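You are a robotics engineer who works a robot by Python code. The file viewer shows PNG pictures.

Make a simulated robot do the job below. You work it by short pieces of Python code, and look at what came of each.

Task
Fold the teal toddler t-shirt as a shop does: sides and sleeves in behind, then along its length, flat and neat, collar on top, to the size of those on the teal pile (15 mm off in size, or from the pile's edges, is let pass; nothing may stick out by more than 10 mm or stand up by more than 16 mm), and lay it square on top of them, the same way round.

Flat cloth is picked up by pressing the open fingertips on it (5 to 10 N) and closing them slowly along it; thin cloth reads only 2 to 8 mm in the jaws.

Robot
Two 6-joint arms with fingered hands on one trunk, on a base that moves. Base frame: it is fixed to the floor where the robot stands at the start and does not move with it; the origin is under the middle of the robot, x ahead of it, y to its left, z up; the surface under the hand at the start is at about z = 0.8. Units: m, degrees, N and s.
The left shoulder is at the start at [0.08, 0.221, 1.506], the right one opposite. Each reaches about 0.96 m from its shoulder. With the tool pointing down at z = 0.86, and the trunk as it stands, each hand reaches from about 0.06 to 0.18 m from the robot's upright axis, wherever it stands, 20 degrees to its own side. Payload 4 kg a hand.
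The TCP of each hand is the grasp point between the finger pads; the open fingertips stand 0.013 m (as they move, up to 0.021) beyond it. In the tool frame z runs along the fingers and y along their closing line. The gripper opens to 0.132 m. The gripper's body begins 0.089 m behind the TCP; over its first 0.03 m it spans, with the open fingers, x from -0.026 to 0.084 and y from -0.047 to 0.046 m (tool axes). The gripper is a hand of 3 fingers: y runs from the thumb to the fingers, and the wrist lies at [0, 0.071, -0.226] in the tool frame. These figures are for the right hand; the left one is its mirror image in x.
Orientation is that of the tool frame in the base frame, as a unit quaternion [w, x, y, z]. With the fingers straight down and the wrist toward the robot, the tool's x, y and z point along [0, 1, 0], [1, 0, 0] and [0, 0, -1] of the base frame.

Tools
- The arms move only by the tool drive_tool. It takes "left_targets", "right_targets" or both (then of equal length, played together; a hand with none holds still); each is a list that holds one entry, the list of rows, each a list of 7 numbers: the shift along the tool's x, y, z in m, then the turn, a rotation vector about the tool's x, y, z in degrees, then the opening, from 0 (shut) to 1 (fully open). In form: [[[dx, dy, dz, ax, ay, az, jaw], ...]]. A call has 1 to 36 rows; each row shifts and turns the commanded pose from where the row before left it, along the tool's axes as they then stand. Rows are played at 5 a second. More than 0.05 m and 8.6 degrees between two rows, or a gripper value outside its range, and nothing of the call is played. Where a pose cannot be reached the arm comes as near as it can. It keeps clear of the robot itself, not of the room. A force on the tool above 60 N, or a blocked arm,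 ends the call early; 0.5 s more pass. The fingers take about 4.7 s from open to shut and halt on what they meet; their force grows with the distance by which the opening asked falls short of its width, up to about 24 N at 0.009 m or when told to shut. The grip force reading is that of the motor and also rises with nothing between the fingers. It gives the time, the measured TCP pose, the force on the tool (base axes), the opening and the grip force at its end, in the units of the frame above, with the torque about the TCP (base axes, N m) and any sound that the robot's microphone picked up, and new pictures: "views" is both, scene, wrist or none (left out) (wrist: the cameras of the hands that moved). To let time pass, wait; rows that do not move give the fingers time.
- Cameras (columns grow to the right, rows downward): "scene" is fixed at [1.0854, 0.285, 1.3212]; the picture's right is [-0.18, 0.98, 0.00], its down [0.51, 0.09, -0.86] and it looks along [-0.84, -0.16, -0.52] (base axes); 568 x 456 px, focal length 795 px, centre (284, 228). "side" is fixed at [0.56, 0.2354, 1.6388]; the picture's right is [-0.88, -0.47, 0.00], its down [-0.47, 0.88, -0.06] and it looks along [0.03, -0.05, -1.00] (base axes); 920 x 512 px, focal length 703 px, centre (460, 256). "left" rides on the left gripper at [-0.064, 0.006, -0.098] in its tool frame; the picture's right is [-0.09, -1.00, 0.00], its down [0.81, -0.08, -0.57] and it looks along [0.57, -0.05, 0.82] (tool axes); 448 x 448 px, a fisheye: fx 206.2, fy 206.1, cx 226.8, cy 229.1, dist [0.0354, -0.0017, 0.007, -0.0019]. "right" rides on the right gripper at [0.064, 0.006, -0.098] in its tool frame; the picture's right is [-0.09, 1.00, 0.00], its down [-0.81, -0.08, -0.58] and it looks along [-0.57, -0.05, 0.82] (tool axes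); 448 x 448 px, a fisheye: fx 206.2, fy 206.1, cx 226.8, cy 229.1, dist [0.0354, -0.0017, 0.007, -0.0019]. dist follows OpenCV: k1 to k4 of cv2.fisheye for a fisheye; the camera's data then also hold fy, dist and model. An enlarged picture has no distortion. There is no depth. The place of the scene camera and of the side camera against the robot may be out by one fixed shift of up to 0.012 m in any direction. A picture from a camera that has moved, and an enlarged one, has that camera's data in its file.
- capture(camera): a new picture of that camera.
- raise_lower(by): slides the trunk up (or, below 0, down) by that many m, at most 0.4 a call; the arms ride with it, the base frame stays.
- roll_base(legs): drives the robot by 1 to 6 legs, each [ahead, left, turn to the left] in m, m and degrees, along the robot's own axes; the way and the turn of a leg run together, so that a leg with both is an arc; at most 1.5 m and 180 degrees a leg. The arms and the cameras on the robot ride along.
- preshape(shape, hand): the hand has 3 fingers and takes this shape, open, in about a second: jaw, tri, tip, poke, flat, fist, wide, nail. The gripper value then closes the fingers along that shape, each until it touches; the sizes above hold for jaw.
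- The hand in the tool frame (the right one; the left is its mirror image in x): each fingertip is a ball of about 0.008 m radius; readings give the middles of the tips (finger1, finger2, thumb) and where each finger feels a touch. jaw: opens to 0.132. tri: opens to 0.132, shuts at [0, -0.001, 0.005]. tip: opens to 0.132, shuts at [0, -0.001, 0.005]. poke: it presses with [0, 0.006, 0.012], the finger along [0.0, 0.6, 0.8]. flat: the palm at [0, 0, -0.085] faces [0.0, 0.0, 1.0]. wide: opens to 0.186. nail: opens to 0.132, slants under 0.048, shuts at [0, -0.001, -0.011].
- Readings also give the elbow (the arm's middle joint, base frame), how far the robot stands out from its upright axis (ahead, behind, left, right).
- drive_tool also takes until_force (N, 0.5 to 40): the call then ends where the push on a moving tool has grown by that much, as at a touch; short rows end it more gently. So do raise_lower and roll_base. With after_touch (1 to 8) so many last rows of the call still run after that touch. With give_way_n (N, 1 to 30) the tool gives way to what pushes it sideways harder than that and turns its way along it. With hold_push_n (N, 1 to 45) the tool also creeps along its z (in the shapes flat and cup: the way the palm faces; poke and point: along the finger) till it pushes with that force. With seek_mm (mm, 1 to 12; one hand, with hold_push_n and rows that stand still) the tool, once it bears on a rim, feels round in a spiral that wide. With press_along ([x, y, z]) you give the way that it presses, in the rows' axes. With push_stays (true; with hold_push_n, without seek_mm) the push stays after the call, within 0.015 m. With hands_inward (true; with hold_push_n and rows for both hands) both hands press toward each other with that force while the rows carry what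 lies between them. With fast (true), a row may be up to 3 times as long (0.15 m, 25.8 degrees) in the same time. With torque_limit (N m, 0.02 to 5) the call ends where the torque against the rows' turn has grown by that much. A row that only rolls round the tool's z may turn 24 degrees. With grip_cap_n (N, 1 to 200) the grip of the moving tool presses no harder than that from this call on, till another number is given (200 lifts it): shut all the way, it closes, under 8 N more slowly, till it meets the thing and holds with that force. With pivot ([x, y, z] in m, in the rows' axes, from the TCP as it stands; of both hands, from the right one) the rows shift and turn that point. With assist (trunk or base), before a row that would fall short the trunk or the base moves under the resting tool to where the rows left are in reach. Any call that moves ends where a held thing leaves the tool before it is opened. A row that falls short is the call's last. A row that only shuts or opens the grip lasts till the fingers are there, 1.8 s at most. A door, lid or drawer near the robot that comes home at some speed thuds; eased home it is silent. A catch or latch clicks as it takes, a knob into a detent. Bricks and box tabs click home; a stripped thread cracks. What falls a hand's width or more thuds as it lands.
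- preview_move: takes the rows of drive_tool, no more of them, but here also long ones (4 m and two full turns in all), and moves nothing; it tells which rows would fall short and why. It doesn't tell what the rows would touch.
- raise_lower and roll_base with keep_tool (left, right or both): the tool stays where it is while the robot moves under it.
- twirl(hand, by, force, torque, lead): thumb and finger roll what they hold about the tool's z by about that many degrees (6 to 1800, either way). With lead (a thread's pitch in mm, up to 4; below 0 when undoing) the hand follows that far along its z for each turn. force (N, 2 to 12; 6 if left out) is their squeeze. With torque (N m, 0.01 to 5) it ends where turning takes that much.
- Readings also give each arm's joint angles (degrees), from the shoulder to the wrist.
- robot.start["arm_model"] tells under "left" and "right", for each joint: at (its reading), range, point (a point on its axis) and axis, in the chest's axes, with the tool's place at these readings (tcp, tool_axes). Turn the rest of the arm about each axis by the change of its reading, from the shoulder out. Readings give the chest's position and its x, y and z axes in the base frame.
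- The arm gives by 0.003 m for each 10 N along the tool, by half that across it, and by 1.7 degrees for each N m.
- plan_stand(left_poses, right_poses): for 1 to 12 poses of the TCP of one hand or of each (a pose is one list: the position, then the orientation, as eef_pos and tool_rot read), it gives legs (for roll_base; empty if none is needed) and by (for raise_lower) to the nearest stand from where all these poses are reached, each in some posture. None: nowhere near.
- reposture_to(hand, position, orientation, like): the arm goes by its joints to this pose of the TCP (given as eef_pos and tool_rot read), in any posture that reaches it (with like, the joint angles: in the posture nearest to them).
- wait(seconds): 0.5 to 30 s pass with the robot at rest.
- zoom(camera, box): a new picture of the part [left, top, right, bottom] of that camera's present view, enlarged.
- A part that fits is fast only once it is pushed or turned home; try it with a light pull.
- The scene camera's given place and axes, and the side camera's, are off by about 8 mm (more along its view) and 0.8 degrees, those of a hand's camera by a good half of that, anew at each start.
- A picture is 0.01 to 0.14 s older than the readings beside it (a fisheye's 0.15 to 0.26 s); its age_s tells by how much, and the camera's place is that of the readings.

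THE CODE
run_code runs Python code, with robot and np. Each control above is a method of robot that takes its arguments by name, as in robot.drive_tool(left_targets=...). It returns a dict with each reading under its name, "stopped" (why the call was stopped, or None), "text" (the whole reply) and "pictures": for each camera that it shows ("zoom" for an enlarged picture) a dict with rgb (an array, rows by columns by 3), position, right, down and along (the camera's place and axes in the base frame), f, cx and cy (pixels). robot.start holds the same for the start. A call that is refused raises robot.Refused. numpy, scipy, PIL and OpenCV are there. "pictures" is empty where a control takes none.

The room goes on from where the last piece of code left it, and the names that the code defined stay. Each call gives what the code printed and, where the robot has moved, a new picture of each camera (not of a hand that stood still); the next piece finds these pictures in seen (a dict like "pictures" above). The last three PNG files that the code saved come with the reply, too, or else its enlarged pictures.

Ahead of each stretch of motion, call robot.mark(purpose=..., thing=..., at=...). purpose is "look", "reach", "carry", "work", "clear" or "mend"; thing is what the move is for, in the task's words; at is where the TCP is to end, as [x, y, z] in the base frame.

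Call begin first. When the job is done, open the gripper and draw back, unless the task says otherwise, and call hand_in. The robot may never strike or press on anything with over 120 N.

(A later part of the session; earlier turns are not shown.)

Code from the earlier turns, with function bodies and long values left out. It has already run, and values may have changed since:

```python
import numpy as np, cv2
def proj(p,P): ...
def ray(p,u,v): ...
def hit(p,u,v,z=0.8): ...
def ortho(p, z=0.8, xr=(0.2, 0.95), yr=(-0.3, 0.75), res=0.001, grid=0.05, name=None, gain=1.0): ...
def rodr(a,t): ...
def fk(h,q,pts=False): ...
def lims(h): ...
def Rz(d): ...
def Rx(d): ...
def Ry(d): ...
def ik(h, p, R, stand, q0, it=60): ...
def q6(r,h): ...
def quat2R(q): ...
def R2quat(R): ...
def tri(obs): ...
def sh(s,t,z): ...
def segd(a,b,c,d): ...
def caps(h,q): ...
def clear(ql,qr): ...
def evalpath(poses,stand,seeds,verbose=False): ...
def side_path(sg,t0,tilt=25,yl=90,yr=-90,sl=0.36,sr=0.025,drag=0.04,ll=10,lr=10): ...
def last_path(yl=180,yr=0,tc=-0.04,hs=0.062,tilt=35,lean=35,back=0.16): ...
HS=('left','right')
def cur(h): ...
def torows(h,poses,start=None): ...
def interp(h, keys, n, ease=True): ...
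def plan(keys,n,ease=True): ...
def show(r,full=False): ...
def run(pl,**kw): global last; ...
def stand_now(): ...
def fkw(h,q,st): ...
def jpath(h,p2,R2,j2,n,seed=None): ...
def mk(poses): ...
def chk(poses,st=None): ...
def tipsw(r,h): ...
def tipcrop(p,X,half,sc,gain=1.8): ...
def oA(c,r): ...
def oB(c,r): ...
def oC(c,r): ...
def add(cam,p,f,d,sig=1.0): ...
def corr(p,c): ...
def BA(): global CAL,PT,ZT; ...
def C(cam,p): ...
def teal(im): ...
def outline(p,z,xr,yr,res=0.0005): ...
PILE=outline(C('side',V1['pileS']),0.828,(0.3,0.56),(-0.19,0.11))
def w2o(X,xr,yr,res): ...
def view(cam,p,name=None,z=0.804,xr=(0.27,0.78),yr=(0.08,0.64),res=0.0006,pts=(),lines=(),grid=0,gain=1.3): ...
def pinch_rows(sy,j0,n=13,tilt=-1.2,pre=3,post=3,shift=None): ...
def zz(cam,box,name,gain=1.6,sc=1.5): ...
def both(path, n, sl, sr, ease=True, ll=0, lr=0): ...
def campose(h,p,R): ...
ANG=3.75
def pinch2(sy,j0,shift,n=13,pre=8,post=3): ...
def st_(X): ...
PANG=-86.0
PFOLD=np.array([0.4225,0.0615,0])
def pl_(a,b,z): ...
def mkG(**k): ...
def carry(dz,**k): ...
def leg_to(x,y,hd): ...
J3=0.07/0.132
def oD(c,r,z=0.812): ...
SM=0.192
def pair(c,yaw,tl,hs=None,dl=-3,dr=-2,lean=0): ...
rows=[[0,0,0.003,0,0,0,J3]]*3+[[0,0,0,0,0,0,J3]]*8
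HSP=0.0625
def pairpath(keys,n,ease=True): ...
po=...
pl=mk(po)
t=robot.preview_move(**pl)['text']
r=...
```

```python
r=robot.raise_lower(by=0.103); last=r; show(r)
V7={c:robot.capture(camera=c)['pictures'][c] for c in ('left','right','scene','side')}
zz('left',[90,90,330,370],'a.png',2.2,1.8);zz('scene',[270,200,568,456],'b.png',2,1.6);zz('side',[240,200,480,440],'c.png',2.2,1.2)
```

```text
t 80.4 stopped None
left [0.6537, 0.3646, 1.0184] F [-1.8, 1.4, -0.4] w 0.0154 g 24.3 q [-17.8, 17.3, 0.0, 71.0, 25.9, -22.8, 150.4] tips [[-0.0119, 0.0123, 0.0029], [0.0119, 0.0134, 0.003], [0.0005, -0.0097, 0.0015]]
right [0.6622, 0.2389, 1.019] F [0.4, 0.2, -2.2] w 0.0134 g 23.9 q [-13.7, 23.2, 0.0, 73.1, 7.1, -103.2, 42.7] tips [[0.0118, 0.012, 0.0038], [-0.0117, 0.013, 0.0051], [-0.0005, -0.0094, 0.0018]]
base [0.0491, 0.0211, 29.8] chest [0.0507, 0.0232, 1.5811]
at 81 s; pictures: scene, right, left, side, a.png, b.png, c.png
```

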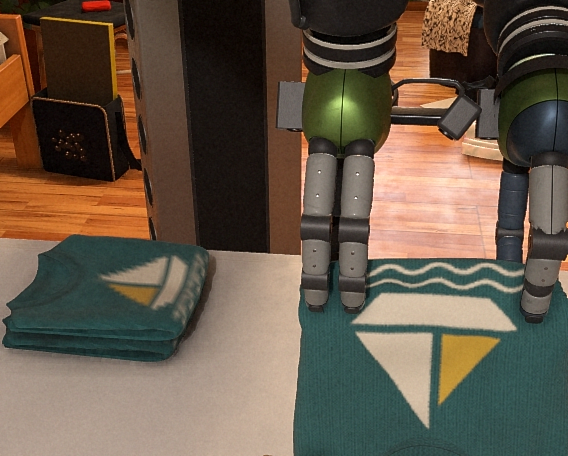

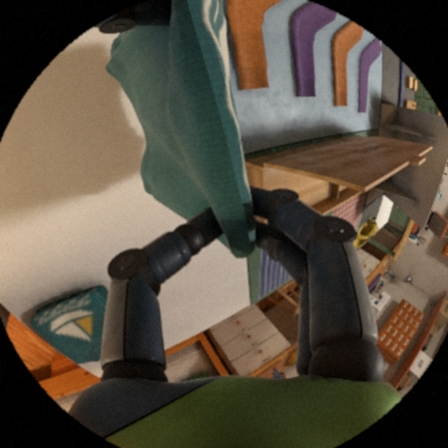

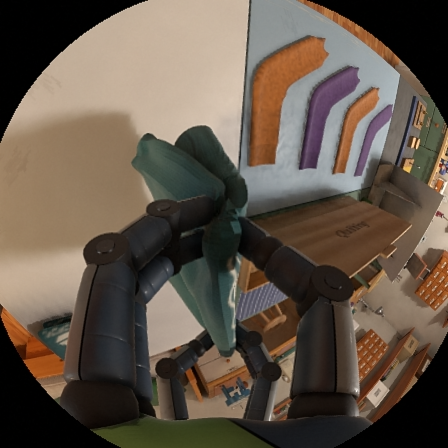

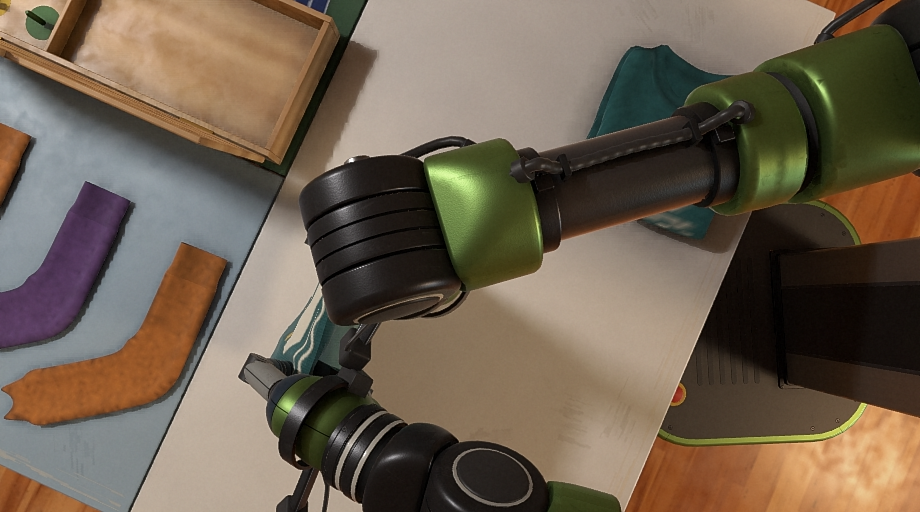

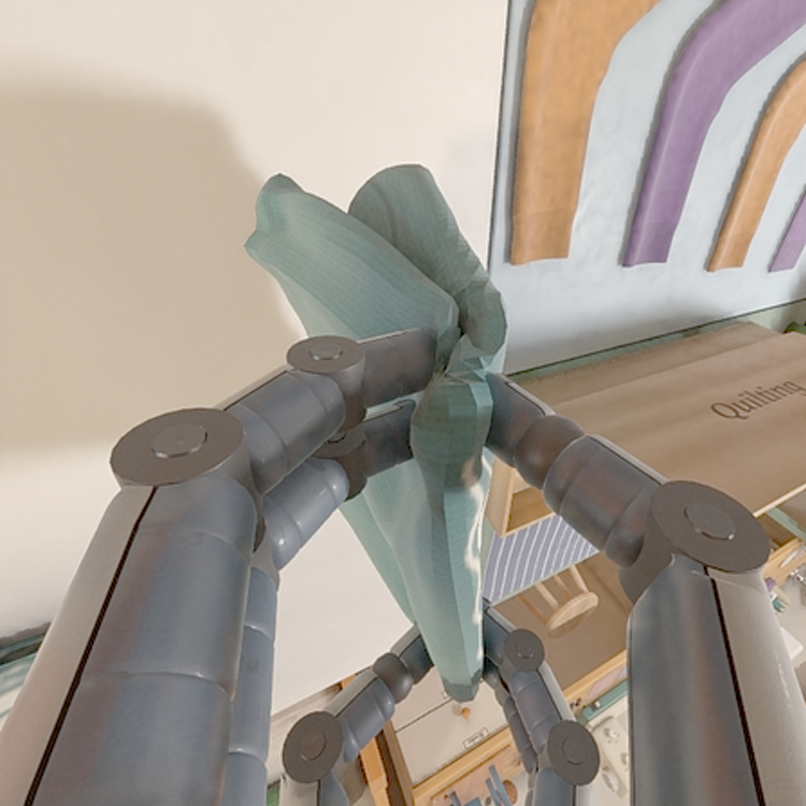

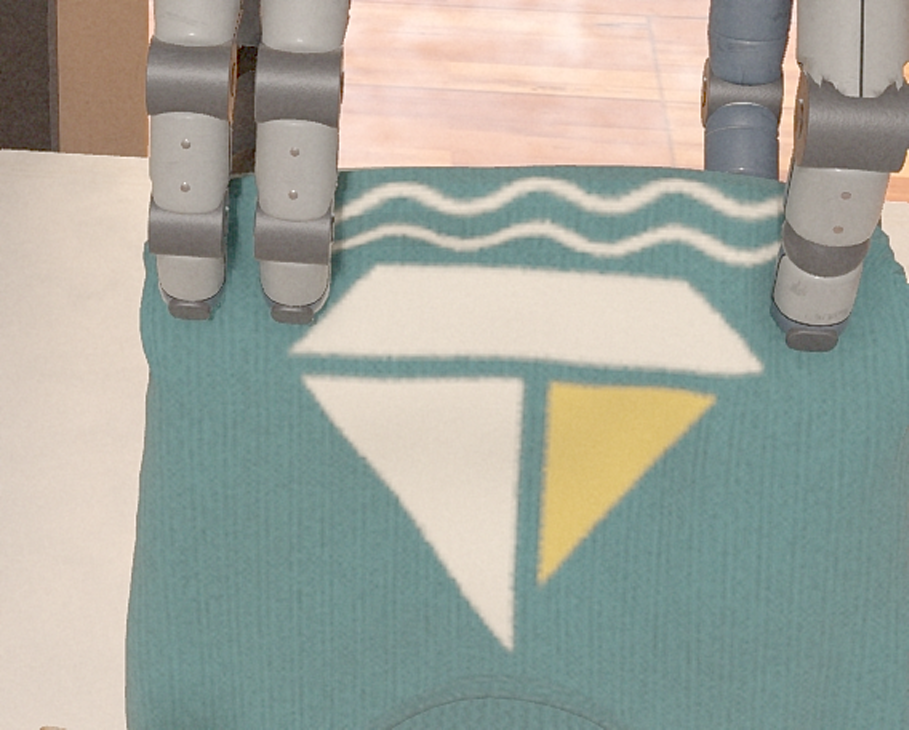

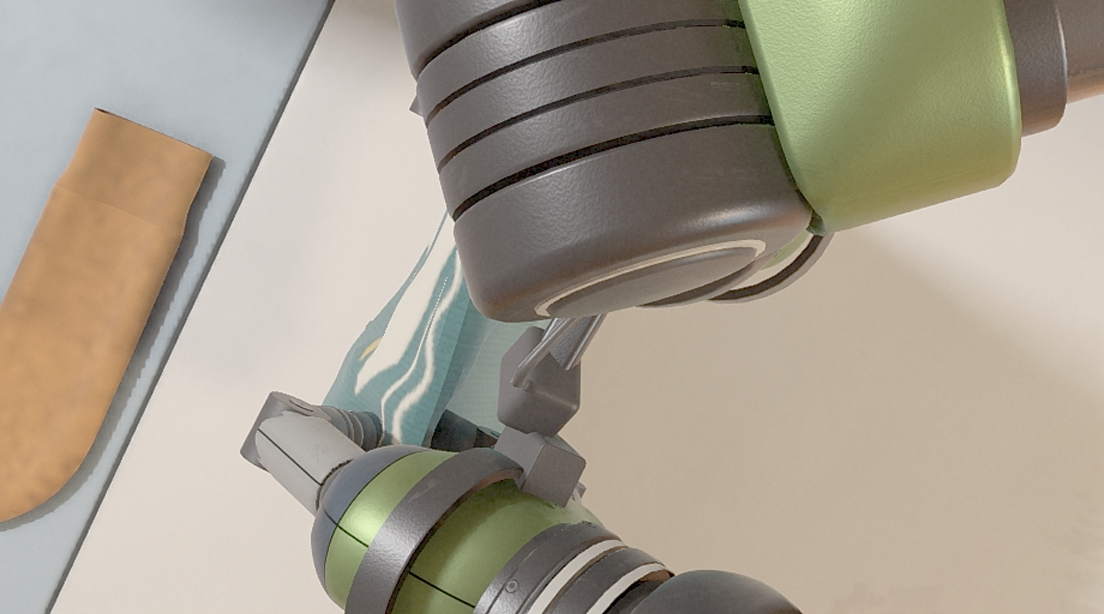

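```python
def rel(pp,st_from,st_to):
    d=st_to[2]-st_from[2]; c=np.array([st_from[0],st_from[1],0]); c2=np.array([st_to[0],st_to[1],0])
    return {h:(Rz(d)@(pp[h][0]-c)+c2,Rz(d)@pp[h][1]) for h in HS}
st=stand_now(); now={h:cur(h) for h in HS}; sd={h:q6(last,h) for h in HS}
LAY=[pair(pl_(0.195,0,1.015),PANG,3),pair(pl_(0.115,0,0.93),PANG,12),pair(pl_(0.03,0,0.865),PANG,22),pair(pl_(-0.005,0,0.875),PANG,10),pair(pl_(0,0,0.95),PANG,0)]
for hd in (29.8,18,10):
    s2=(st[0],st[1],hd,st[3]); n0=rel(now,st,s2); c0=(n0['left'][0]+n0['right'][0])/2; y0=ANG+hd-st[2]; c1=pl_(0.195,0,1.02)
    PP=[pair(c0+(c1-c0)*u+np.array([0.03,-0.03,0])*np.sin(np.pi*u),y0+(PANG-y0)*u,29+(3-29)*u) for u in (0,0.25,0.5,0.75)]+LAY
    print(hd,c0.round(3),evalpath(PP,s2,sd,hd!=18))
```

```text
[-18.  18.  70.  27. -22. 150.] [ -14.   24.   72.    7. -102.   43.] 0.006
[-27.  19.  71.  37. -37. 136.] [  -5.    8.   95.   15. -111.   60.] 0.006
[-37.  23.  68.  40. -50. 128.] [   6.   -6.  111.   23. -112.   74.] 0.006
[-49.  27.  63.  39. -60. 121.] [  22.  -21.  123.   30. -109.   81.] 0.006
[-62.  33.  55.  38. -67. 114.] [  52.  -35.  130.   34. -108.   73.] 0.006
[-51.  25.  50.  53. -63.  92.] [  8. -35. 116.  26. -74. 104.] 0.006
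[-38.  29.  27.  70. -66.  62.] [-24. -21.  97.  11. -63. 138.] 0.006
[-39.  22.  46.  53. -68.  79.] [-22. -23. 100.  22. -57. 131.] 0.006
[-44.  18.  68.  38. -78. 100.] [-12. -30. 116.  33. -63. 121.] 0.006
29.8 [0.659 0.3   1.019] (np.float64(2.8944953575302748), np.float64(0.005955975984641922))
18 [0.703 0.169 1.019] (np.float64(2.7201973903546843), np.float64(0.005967550899026352))
[-18.  18.  69.  26. -22. 150.] [ -13.   24.   72.    7. -102.   43.] 0.006
[-23.  20.  69.  36. -36. 137.] [  -8.   14.   87.   14. -110.   57.] 0.006
[-29.  23.  69.  38. -48. 130.] [  -2.    3.  100.   22. -112.   72.] 0.006
[-37.  22.  71.  37. -60. 126.] [   4.  -10.  114.   30. -109.   85.] 0.006
[-47.  20.  75.  34. -70. 123.] [  13.  -26.  125.   36. -100.   92.] 0.006
[-35.  11.  71.  50. -64. 101.] [-18. -23. 110.  25. -76. 112.] 0.006
[-20.   9.  58.  66. -69.  74.] [-40.  -9.  88.  12. -66. 134.] 0.006
[-21.   7.  68.  51. -71.  86.] [-38. -11.  91.  22. -60. 128.] 0.006
[-27.   5.  85.  37. -79. 105.] [-31. -18. 108.  32. -67. 123.] 0.006
10 [0.717 0.076 1.019] (np.float64(2.9428041021917153), np.float64(0.0059792472727521785))
at 81 s; pictures: none, as the robot has not moved
```

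```python
robot.mark(purpose='carry',thing='folded teal toddler t-shirt to the teal pile',at=[float(v) for v in pl_(0.03,HSP,0.865)])
r=robot.roll_base(legs=[[0,0,-15]]); last=r; show(r)
n0={h:cur(h) for h in HS}; c0=(n0['left'][0]+n0['right'][0])/2; dv=n0['left'][0]-n0['right'][0]; y0=np.degrees(np.arctan2(dv[1],dv[0]))-90; c1=pl_(0.195,0,1.027); print(c0,y0)
keys=[(pair(c0+(c1-c0)*u+np.array([0.03,-0.03,0.004])*np.sin(np.pi*u),y0+(PANG-y0)*u,29+(4-29)*u**1.3),0) for u in np.linspace(0,1,9)[1:]]
po=pairpath(keys,24); pl=mk(po); print(evalpath(*chk(po))); t=robot.preview_move(**pl)['text']; print(t)
if 'every row' in t and r['stopped'] is None:
    r=run(pl,views='both'); show(r)
```

```text
t 82.9 stopped None
left [0.7212, 0.1972, 1.0186] F [-1.8, 1.7, -0.7] w 0.0154 g 24.4 q [-17.7, 17.3, 0.0, 71.1, 25.7, -22.9, 150.6] tips [[-0.0119, 0.0123, 0.0029], [0.0119, 0.0134, 0.003], [0.0005, -0.0097, 0.0015]]
right [0.6969, 0.0735, 1.0195] F [-0.2, -0.4, -2.2] w 0.0134 g 23.8 q [-13.7, 23.2, 0.0, 73.2, 7.0, -103.3, 42.7] tips [[0.0118, 0.012, 0.0038], [-0.0117, 0.013, 0.0051], [-0.0005, -0.0094, 0.0018]]
base [0.048, 0.0195, 15.1] chest [0.0503, 0.0237, 1.5811]
[0.70905 0.13535 1.01905] -11.113836919011874
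left max step 0.021 m 4.1 deg min z 1.019
right max step 0.020 m 4.1 deg min z 1.020
(np.float64(2.986280184490326), np.float64(0.005919102426602794))
right hand would fall short: row 24 (row 24: the arm would meet the robot's body; short by 0.008 m and 2.0 degrees; no clear posture reaches the last pose from here; it does with the base -0.071 m ahead and 0.071 to the left; it does with the tool turned by [-10.0, -11.0, 1.0] degrees about the base axes; with assist the robot looks for a place from which the rows are in reach)
left fingertips at the last pose, as now bent (base frame): [[0.51, -0.118, 1.023], [0.486, -0.117, 1.023], [0.498, -0.139, 1.026]]
right fingertips at the last pose, as now bent (base frame): [[0.386, -0.15, 1.024], [0.362, -0.152, 1.023], [0.373, -0.129, 1.025]]
at 83 s; pictures: scene, right, left, side
```

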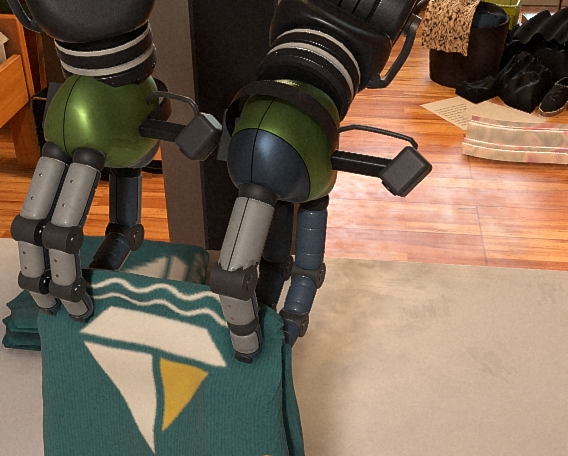

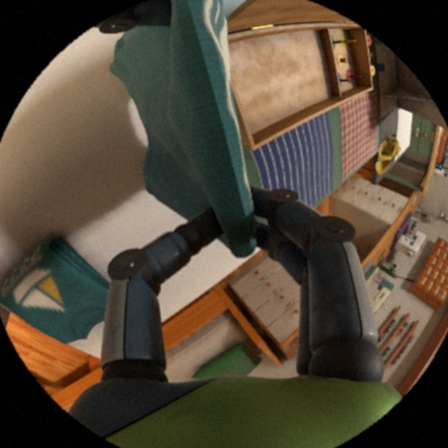

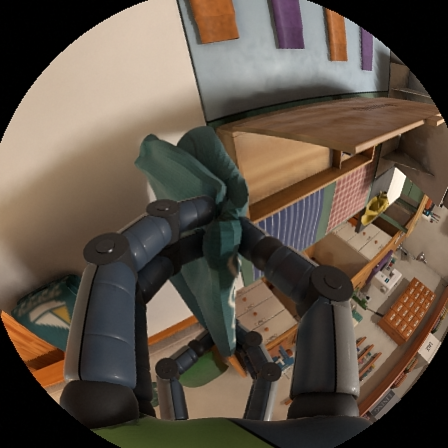

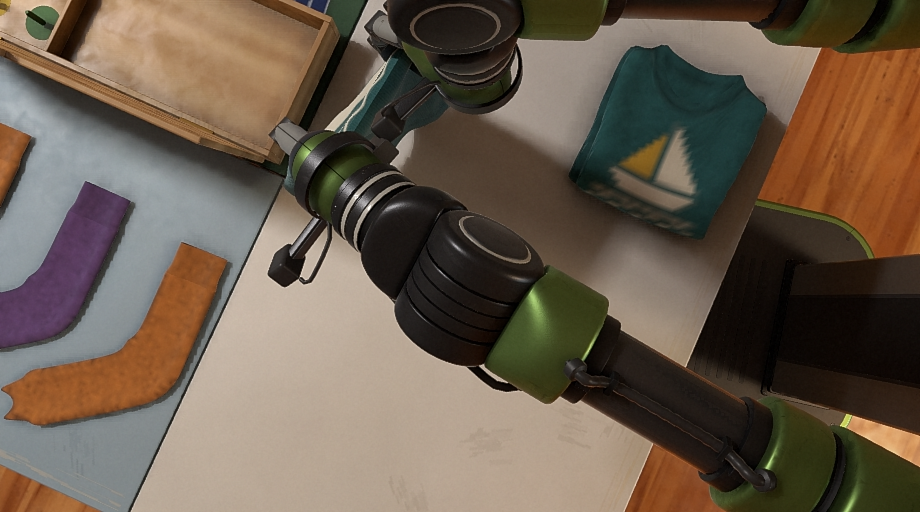

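```python
V8=dict(seen); pL=C('left',V8['left']); pR=C('right',V8['right'])
F=Rz(y0)
def loc(X): return ((X-c0)@F).round(4)
X,e=tri([(pL,136,164),(pR,110,68)]); print('hem left bump',loc(X),e)
for z in (0.85,0.86,0.87):
    print(z,'R: hem right',loc(hit(pR,146,188,z)),'hem mid',loc(hit(pR,143,148,z)),'hem left',loc(hit(pR,110,68,z)),'L: hem',loc(hit(pL,136,164,z)),loc(hit(pL,150,136,z)),'shoulder',loc(hit(pL,200,127,z)))
zz('right',[80,10,280,270],'a.png',2.4,1.8)
def mkcarry(aend,tend,zend=1.027,n=24,pw=1.3):
    c1=pl_(aend,0,zend)
    return [(pair(c0+(c1-c0)*u+np.array([0.03,-0.03,0.004])*np.sin(np.pi*u),y0+(PANG-y0)*u,29+(tend-29)*u**pw),0) for u in np.linspace(0,1,9)[1:]]
for aend,tend in ((0.195,12),(0.21,12),(0.21,18),(0.22,20)):
    po=pairpath(mkcarry(aend,tend),24); pl=mk(po); print(aend,tend,evalpath(*chk(po))); print(robot.preview_move(**pl)['text'].split('left fingertips')[0])
```

```text
hem left bump [-0.0319  0.0627 -0.1527] [0.0008229766239323871, 0.0008229766239326281]
0.85 R: hem right [-0.0275 -0.0867 -0.1691] hem mid [-0.0167 -0.0362 -0.1691] hem left [-0.0319  0.0667 -0.1691] L: hem [-0.0301  0.058  -0.1691] [-0.0099  0.0891 -0.1691] shoulder [ 0.0526  0.0943 -0.1691]
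0.86 R: hem right [-0.0282 -0.0833 -0.1591] hem mid [-0.0178 -0.0347 -0.1591] hem left [-0.0324  0.0642 -0.1591] L: hem [-0.0307  0.0608 -0.1591] [-0.0113  0.0907 -0.1591] shoulder [ 0.0487  0.0957 -0.1591]
0.87 R: hem right [-0.0289 -0.0799 -0.1491] hem mid [-0.0189 -0.0332 -0.1491] hem left [-0.0329  0.0618 -0.1491] L: hem [-0.0312  0.0637 -0.1491] [-0.0127  0.0924 -0.1491] shoulder [ 0.0448  0.0972 -0.1491]
left max step 0.021 m 4.0 deg min z 1.019
right max step 0.020 m 4.0 deg min z 1.020
0.195 12 (np.float64(4.621592651453113), np.float64(0.00591988213199959))
every row is in reach

left max step 0.021 m 4.0 deg min z 1.019
right max step 0.021 m 4.0 deg min z 1.020
0.21 12 (np.float64(4.282962752330462), np.float64(0.005919713708346038))
every row is in reach

left max step 0.021 m 3.9 deg min z 1.019
right max step 0.021 m 3.9 deg min z 1.020
0.21 18 (np.float64(5.541476816945519), np.float64(0.005914271060932636))
every row is in reach

left max step 0.022 m 3.9 deg min z 1.019
right max step 0.021 m 3.9 deg min z 1.020
0.22 20 (np.float64(5.769784397558709), np.float64(0.005914382231971476))
every row is in reach
at 87 s; pictures: scene, side, a.png
```

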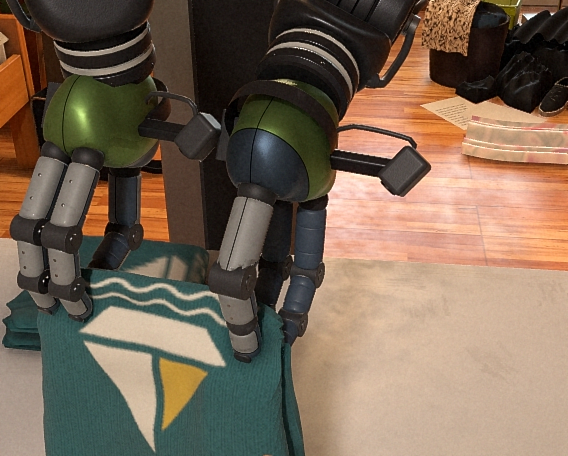

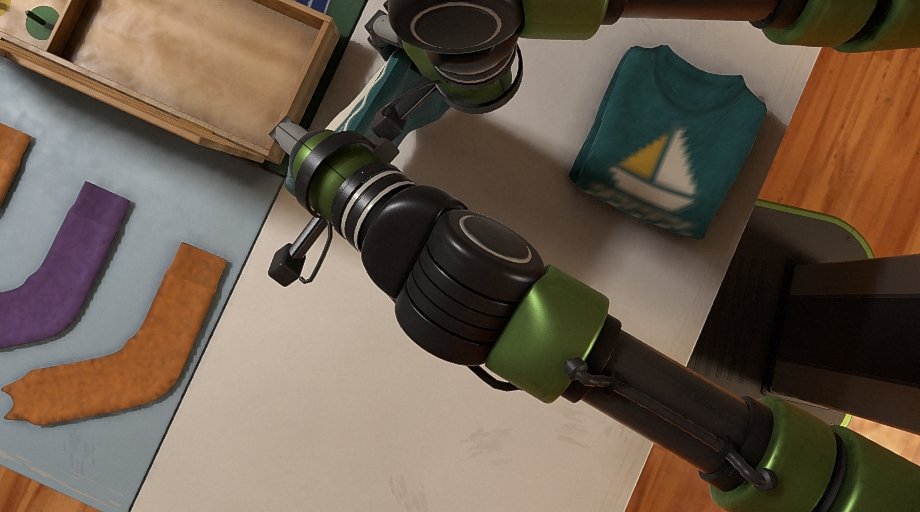

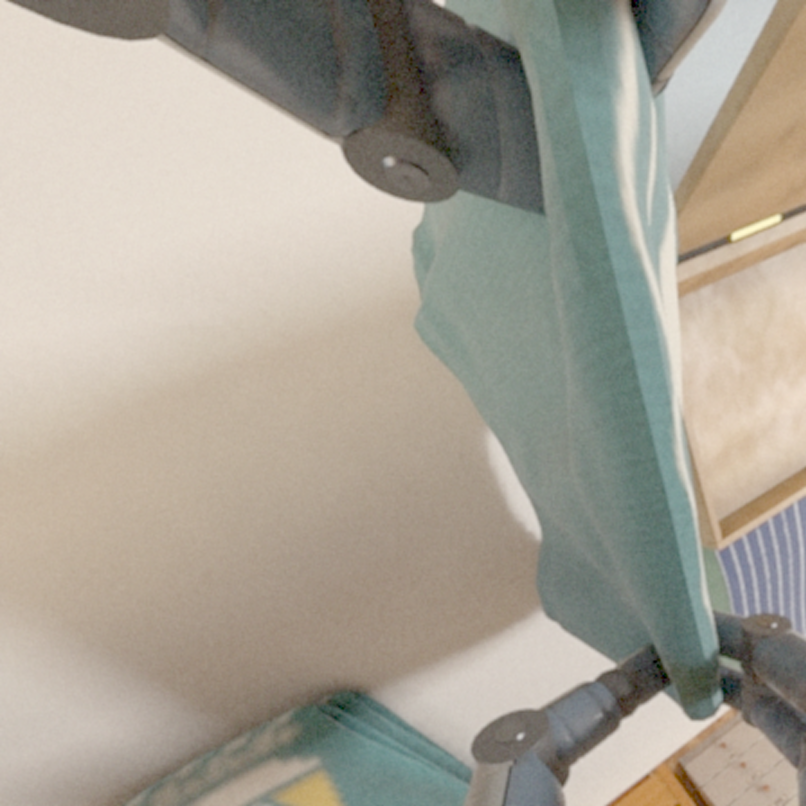

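```python
po=pairpath(mkcarry(0.222,20,zend=1.018),25); pl=mk(po); t=robot.preview_move(**pl)['text']; print(t)
if 'every row' in t:
    r=run(pl,views='both'); show(r)
    def pp_(X): return ((X-PFOLD)@Rz(PANG)).round(4)
    for h in HS: print(h,pp_(cur(h)[0]))
    zz('scene',[0,100,220,400],'a.png',2,1.8);zz('right',[60,0,300,280],'b.png',2.2,1.8);zz('left',[60,60,330,370],'c.png',2.2,1.8)
```

```text
left max step 0.021 m 3.8 deg min z 1.018
right max step 0.020 m 3.8 deg min z 1.018
every row is in reach
left fingertips at the last pose, as now bent (base frame): [[0.512, -0.146, 1.011], [0.488, -0.145, 1.01], [0.5, -0.165, 1.02]]
right fingertips at the last pose, as now bent (base frame): [[0.388, -0.177, 1.019], [0.364, -0.179, 1.018], [0.375, -0.157, 1.014]]
t 95.5 stopped None
left [0.4999, -0.1569, 1.0174] F [0.1, 1.6, 0.7] w 0.0115 g 24.1 q [-47.6, 19.8, 0.0, 71.2, 53.2, -61.8, 109.2] tips [[-0.0124, 0.0117, 0.0033], [0.0115, 0.0129, 0.0049], [-0.0001, -0.0065, 0.0006]]
right [0.3751, -0.1656, 1.0178] F [-0.3, -0.7, -0.6] w 0.0129 g 24.3 q [8.5, -29.6, 0.0, 128.9, 19.0, -96.9, 96.8] tips [[0.0113, 0.0111, 0.0034], [-0.0121, 0.0124, 0.0041], [-0.0005, -0.0094, 0.0018]]
base [0.048, 0.0194, 15.1] chest [0.0483, 0.0198, 1.5811]
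left [0.2233 0.062  1.0174]
right [ 0.2232 -0.0631  1.0178]
at 96 s; pictures: scene, right, left, side, a.png, b.png, c.png
```

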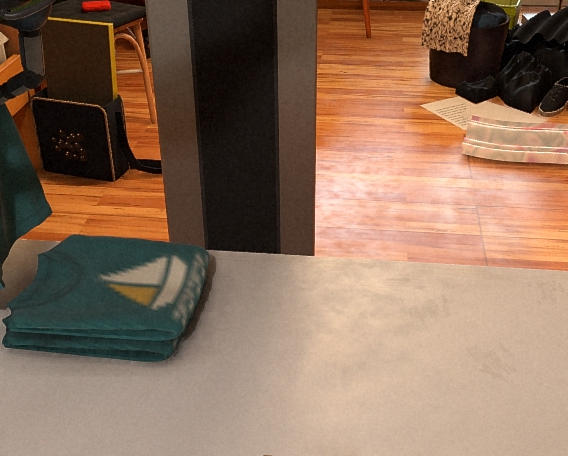

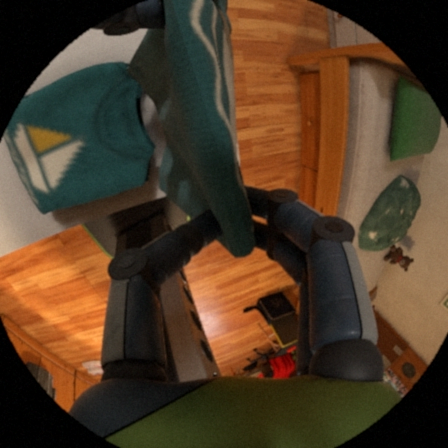

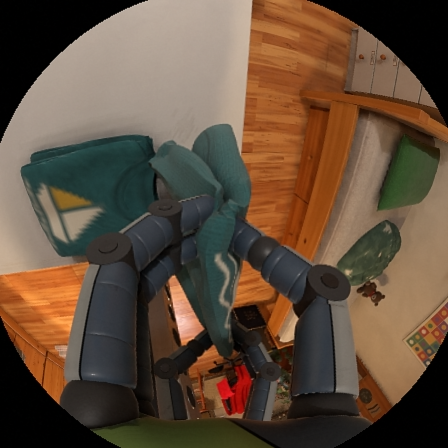

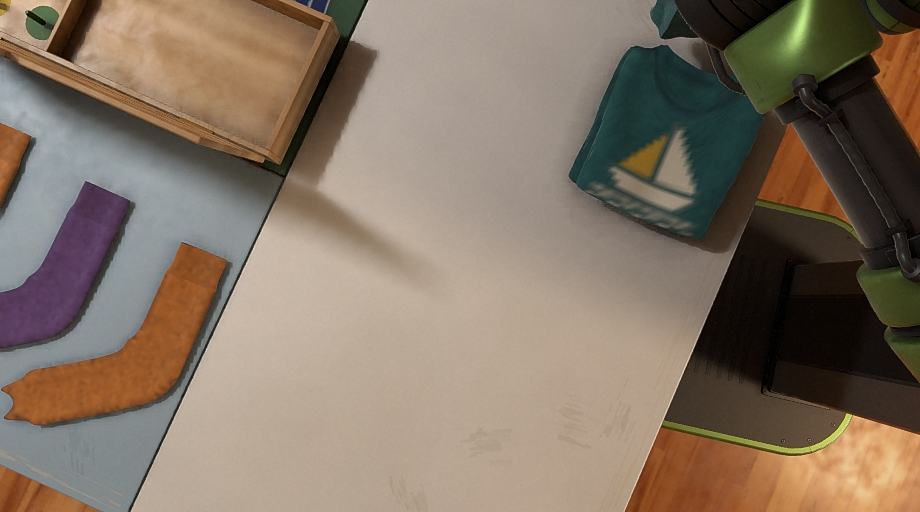

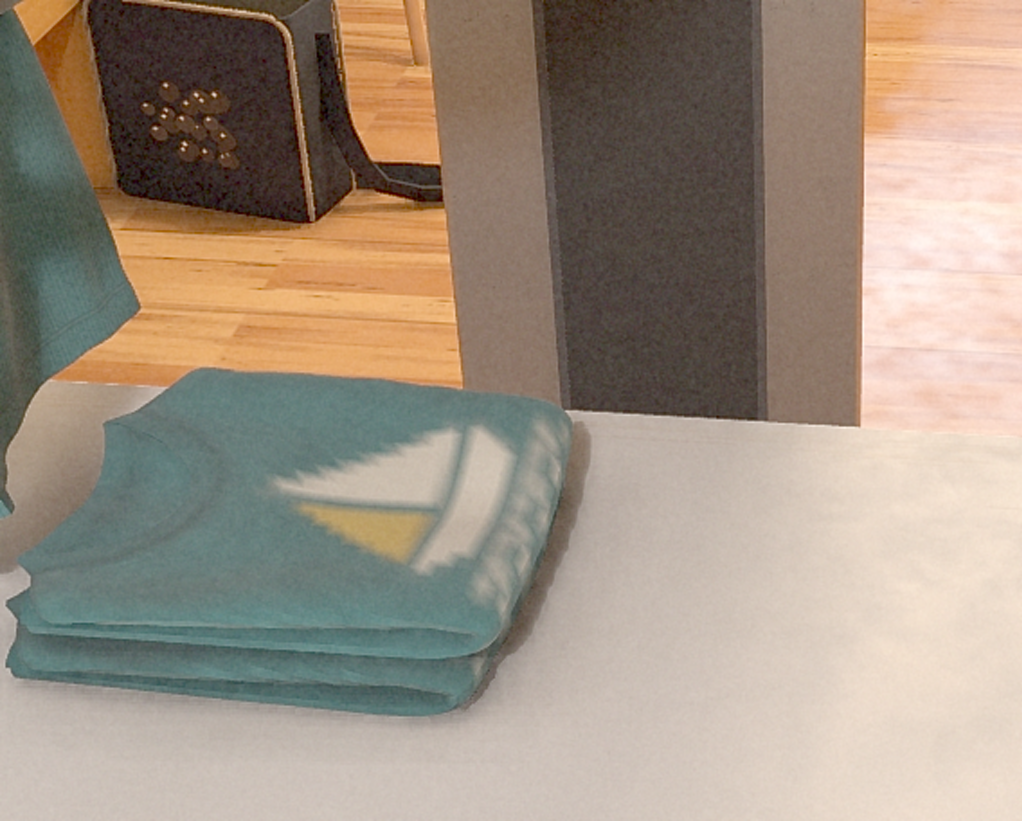

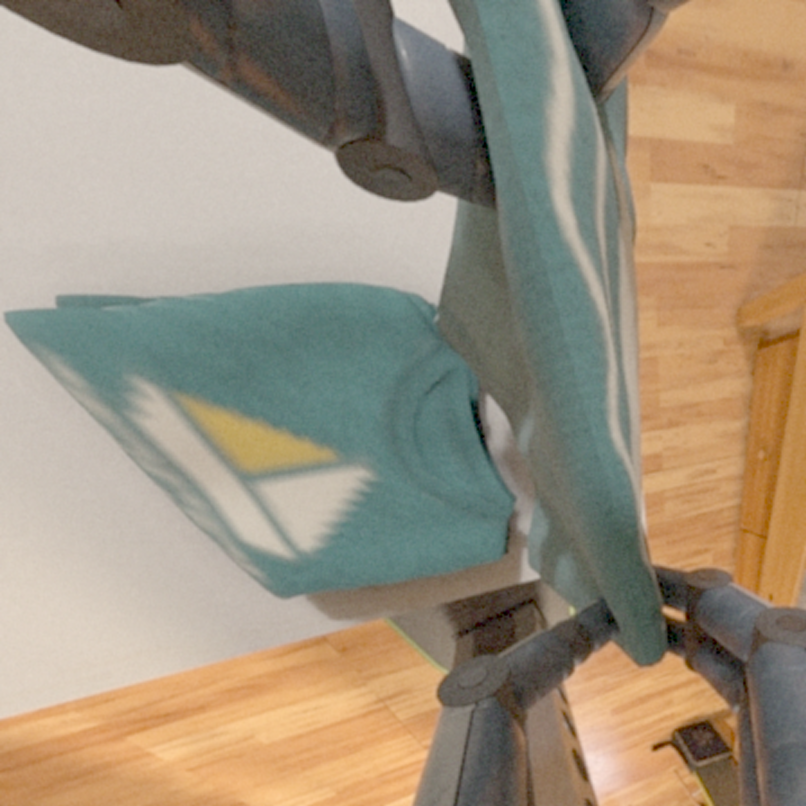

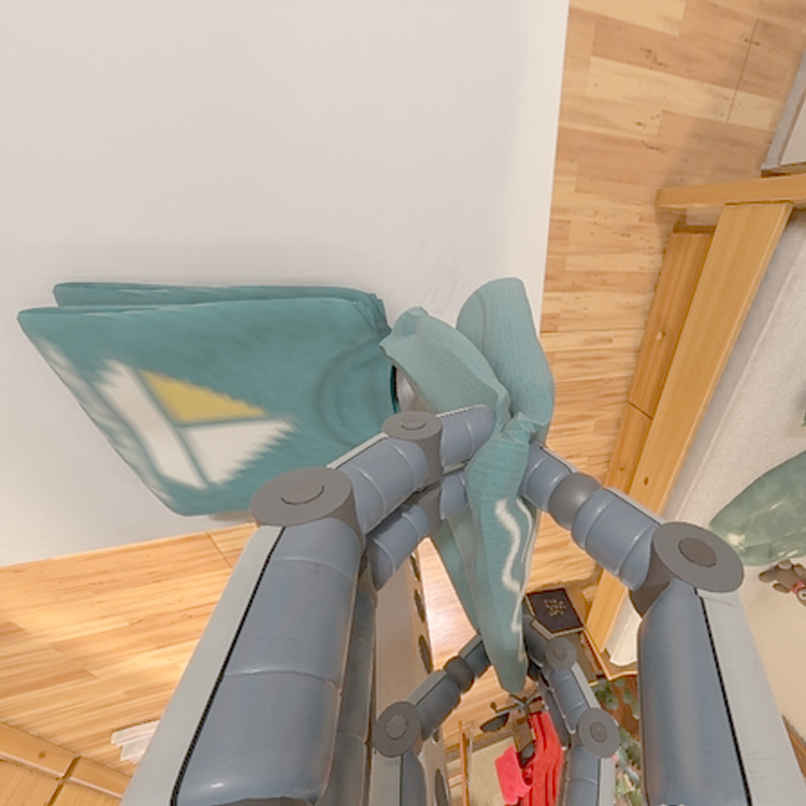

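```python
X,e=tri([(C('scene',r['pictures']['scene']),52,213),(C('right',r['pictures']['right']),160,183)]); print('near hem corner',pp_(X),e)
path=[(0.208,0.998,20),(0.186,0.987,20),(0.158,0.977,21),(0.128,0.957,22),(0.096,0.928,24),(0.064,0.896,26),(0.036,0.866,28)]
po=pairpath([(pair(pl_(a,0,z),PANG,tl),0) for a,z,tl in path],24); pl=mk(po); print(evalpath(*chk(po))); t=robot.preview_move(**pl)['text']; print(t)
if 'every row' in t:
    r=run(pl,views='both'); show(r)
    for h in HS: print(h,pp_(cur(h)[0]))
    V9=dict(r['pictures']); V9['cz']=zz('scene',[0,180,260,400],'a.png',2,1.8);V9['sz']=zz('side',[540,0,820,280],'b.png',2.2,1.2);zz('left',[100,80,380,380],'c.png',2.2,1.8)
```

```text
near hem corner [ 0.1864 -0.0808  0.8682] [0.002598379373685525, 0.0025983793736854776]
left max step 0.015 m 0.7 deg min z 0.866
right max step 0.015 m 0.7 deg min z 0.866
(np.float64(18.837454285908095), np.float64(0.005871144264824334))
every row is in reach
left fingertips at the last pose, as now bent (base frame): [[0.499, 0.039, 0.858], [0.475, 0.039, 0.855], [0.488, 0.024, 0.868]]
right fingertips at the last pose, as now bent (base frame): [[0.377, 0.011, 0.868], [0.353, 0.009, 0.868], [0.364, 0.029, 0.86]]
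t 102.0 stopped None
left [0.4872, 0.0309, 0.8665] F [0.1, 0.4, 2.2] w 0.0112 g 24.0 q [-23.3, 14.1, 0.0, 48.7, 73.1, -70.9, 66.2] tips [[-0.0124, 0.0117, 0.0033], [0.0115, 0.0129, 0.0049], [-0.0001, -0.0065, 0.0006]]
right [0.3635, 0.0218, 0.866] F [-0.5, -1.2, -0.6] w 0.0129 g 24.3 q [-39.1, -10.2, 0.0, 88.3, 6.2, -68.9, 140.0] tips [[0.0118, 0.0126, 0.0035], [-0.0121, 0.0124, 0.0041], [-0.0003, -0.0079, -0.0008]]
base [0.048, 0.0194, 15.1] chest [0.0487, 0.0211, 1.5812]
left [0.035  0.0624 0.8665]
right [ 0.0355 -0.0616  0.866 ]
at 103 s; pictures: scene, right, left, side, a.png, b.png, c.png
```

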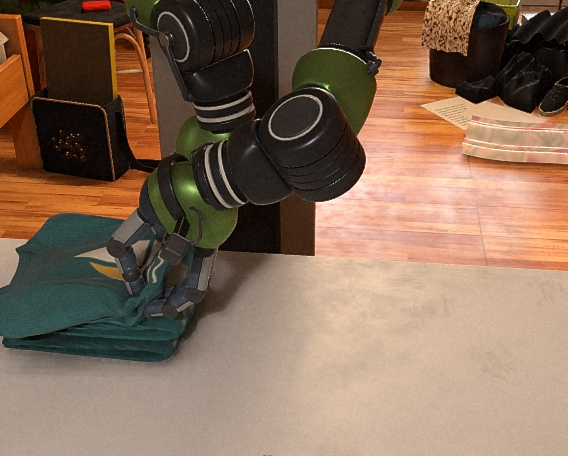

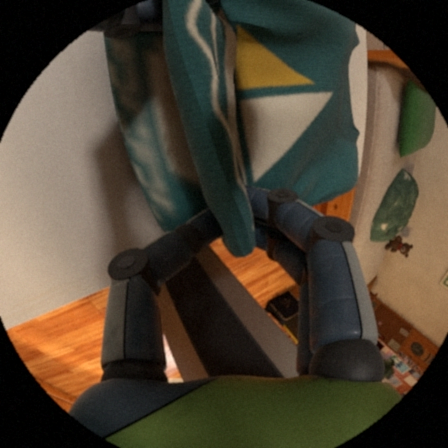

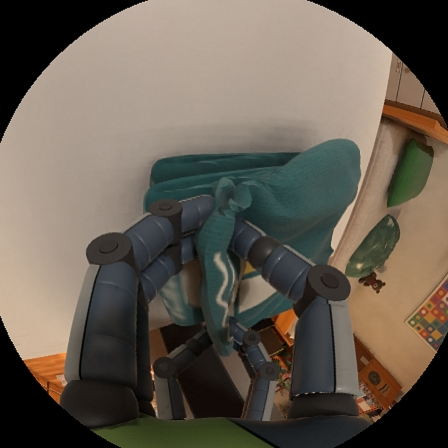

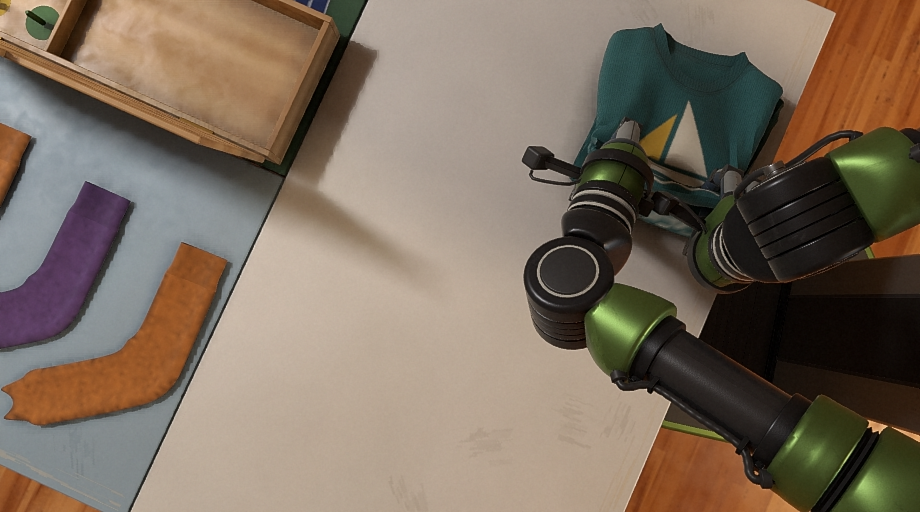

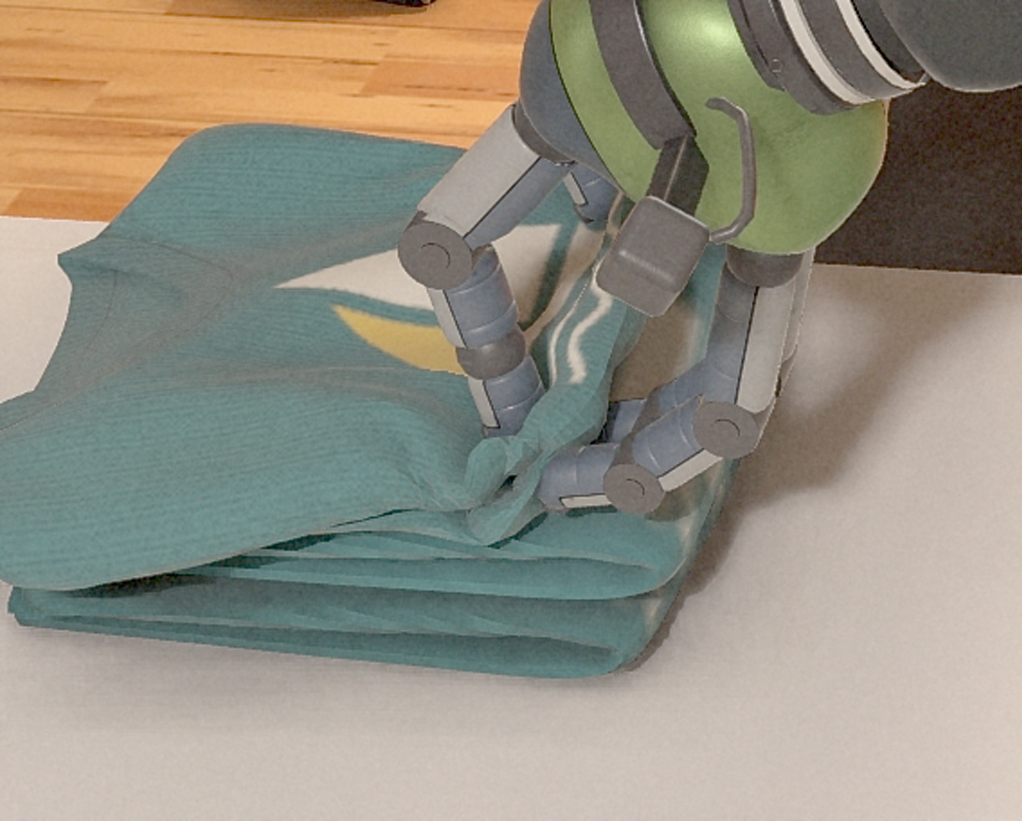

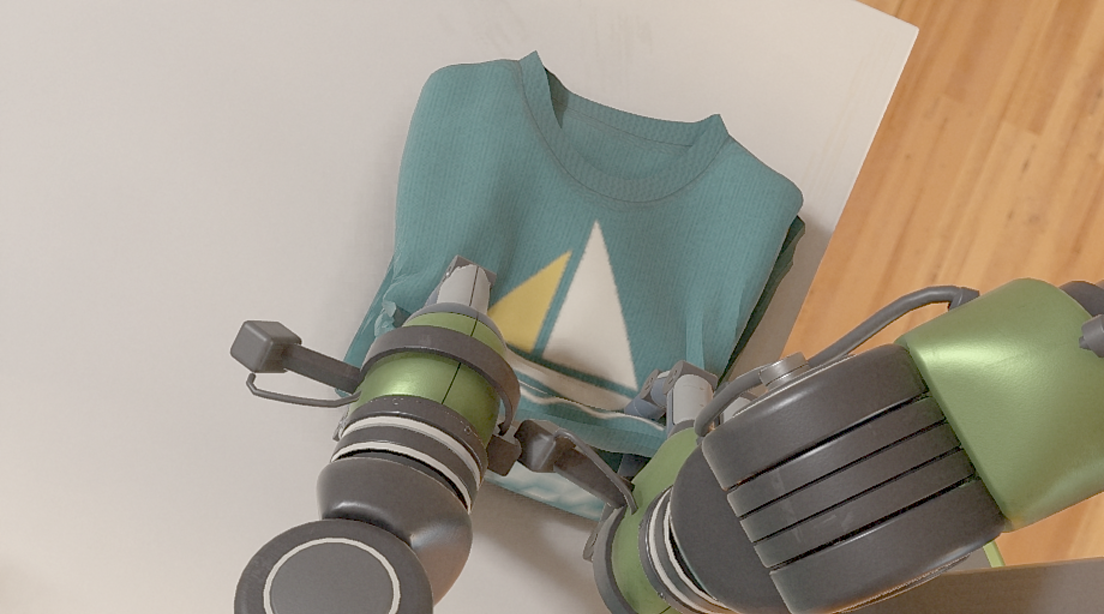

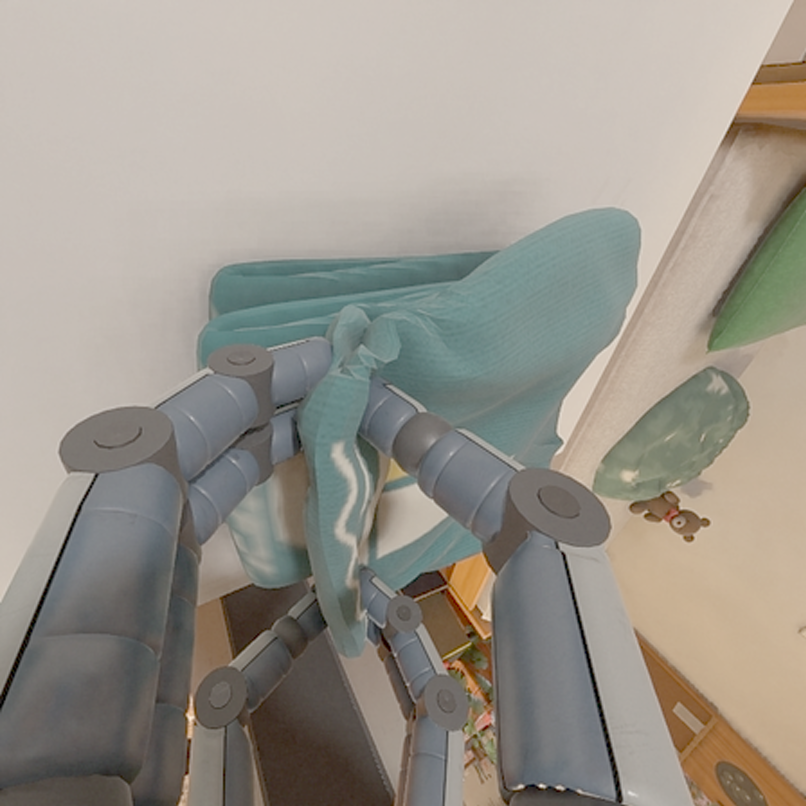

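```python
ps=C('side',V9['sz']); pc=C('scene',V9['cz'])
for nm,a,b in [('collar near tip',(720,113),(58,255)),('sail tip',(597,218),(272,287)),('yellow tip',(571,250),(331,305)),('near shoulder',(800,195),(205,130))]:
    X,e=tri([(ps,a[0]/1.2,a[1]/1.2),(pc,b[0]/1.8,b[1]/1.8)]); print(nm,pp_(X),np.round(e,4))
print('pile tips',pp_(PT['Pf']),pp_(PT['Pn']),'yellow tip',pp_(PT['Pt']))
QP=(PILE-PFOLD[:2])@Rz(PANG)[:2,:2]; print('pile',QP.min(0),QP.max(0))
for z in (0.85,0.865):
    O=outline(ps,z,(0.3,0.56),(-0.19,0.0)); Q=(O-PFOLD[:2])@Rz(PANG)[:2,:2]; print(z,Q.min(0),Q.max(0))
view('side',V9['sz'],'a.png',xr=(0.3,0.56),yr=(-0.19,0.11),res=0.0004,gain=1.9,z=0.86,lines=[PILE],grid=0.02)
zz('right',[200,0,400,240],'b.png',2.2,1.8)
```

```text
collar near tip [ 0.2127 -0.035   0.8484] [0.0002 0.0002]
sail tip [0.1289 0.0054 0.8684] [0.0004 0.0004]
yellow tip [0.1097 0.0108 0.867 ] [0.0001 0.0001]
near shoulder [ 0.1818 -0.0834  0.8657] [0.0001 0.0001]
pile tips [0.1918 0.0455 0.8322] [ 0.1928 -0.046   0.834 ] yellow tip [0.0949 0.0066 0.836 ]
pile [-0.00140197 -0.08911761] [0.19475181 0.08996564]
0.85 [ 0.05810651 -0.09392739] [0.21015821 0.1091047 ]
0.865 [ 0.05831578 -0.08948372] [0.20288574 0.10991739]
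at 103 s; pictures: a.png, b.png
```

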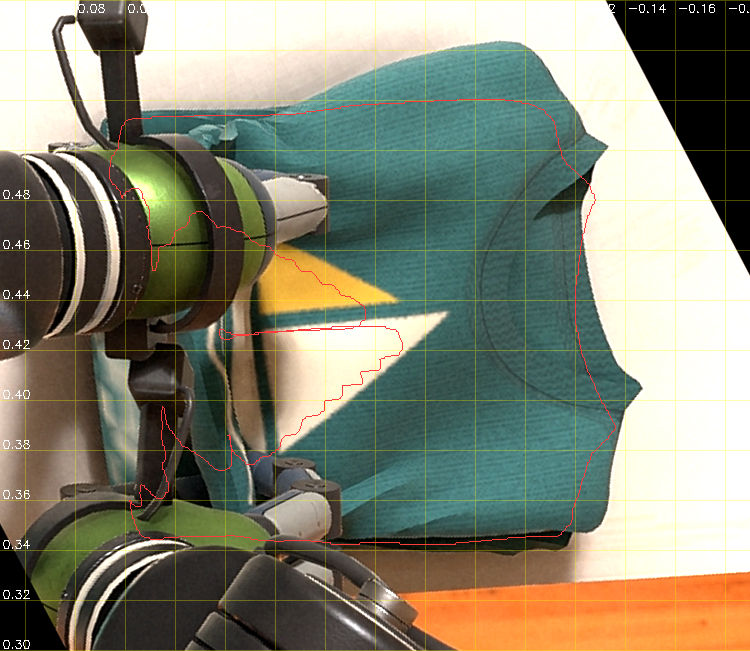

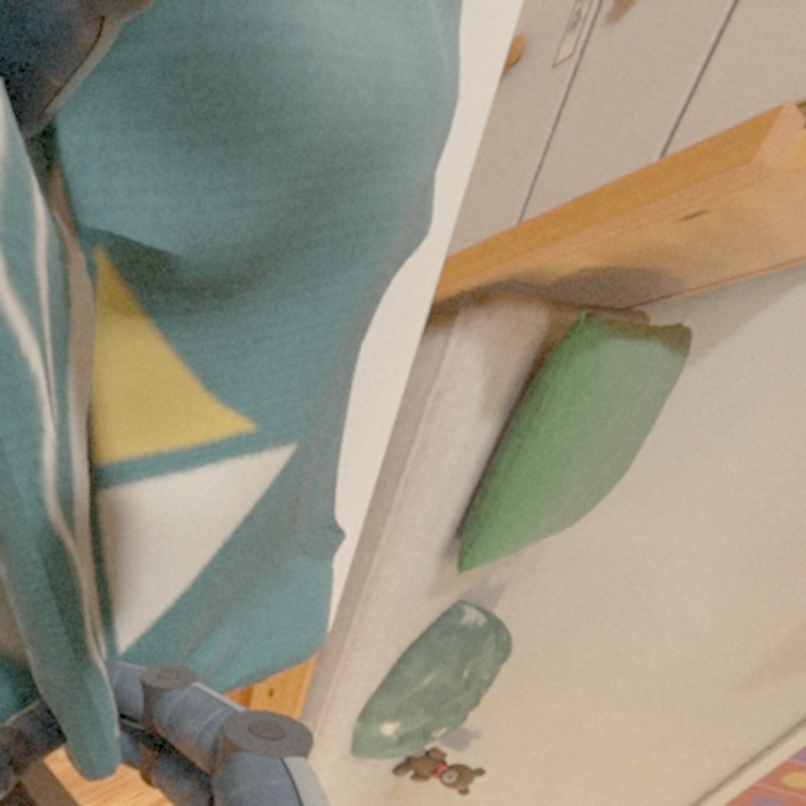

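```python
YW=PANG-2
po=pairpath([(pair(pl_(0.030,-0.0005,0.865),PANG-1,34),0),(pair(pl_(0.024,-0.001,0.864),YW,40),0)],6); pl=mk(po); print(evalpath(*chk(po))); t=robot.preview_move(**pl)['text']; print(t)
if 'every row' in t:
    r=run(pl,views='none'); show(r)
    z=robot.zoom(camera='side',box=[540,0,820,280])['pictures']['zoom']
    view('side',z,'a.png',xr=(0.3,0.56),yr=(-0.19,0.11),res=0.0004,gain=1.9,z=0.86,lines=[PILE],grid=0.02)
    zz('scene',[0,180,260,400],'b.png',2,1.8)
```

```text
left max step 0.002 m 2.5 deg min z 0.864
right max step 0.003 m 2.5 deg min z 0.864
(np.float64(0.16348801233988652), np.float64(0.00540270464894867))
every row is in reach
left fingertips at the last pose, as now bent (base frame): [[0.498, 0.045, 0.854], [0.474, 0.046, 0.851], [0.486, 0.033, 0.867]]
right fingertips at the last pose, as now bent (base frame): [[0.374, 0.023, 0.869], [0.35, 0.023, 0.868], [0.362, 0.041, 0.858]]
t 105.2 stopped None
left [0.4863, 0.0393, 0.8631] F [0.2, 1.1, 1.6] w 0.0109 g 24.1 q [-17.7, 24.4, 0.0, 22.9, 83.5, -80.4, 45.7] tips [[-0.0124, 0.0117, 0.0033], [0.0122, 0.0115, 0.0054], [-0.0001, -0.0081, 0.0007]]
right [0.3618, 0.0352, 0.8636] F [-1.5, -1.6, -0.6] w 0.0132 g 24.1 q [-45.1, -1.4, 0.0, 76.4, -1.8, -75.6, 150.1] tips [[0.0118, 0.0126, 0.0035], [-0.0121, 0.0124, 0.0041], [-0.0003, -0.0079, -0.0008]]
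base [0.048, 0.0194, 15.1] chest [0.0491, 0.0216, 1.5812]
at 105 s; pictures: scene, right, left, side, a.png, b.png
```

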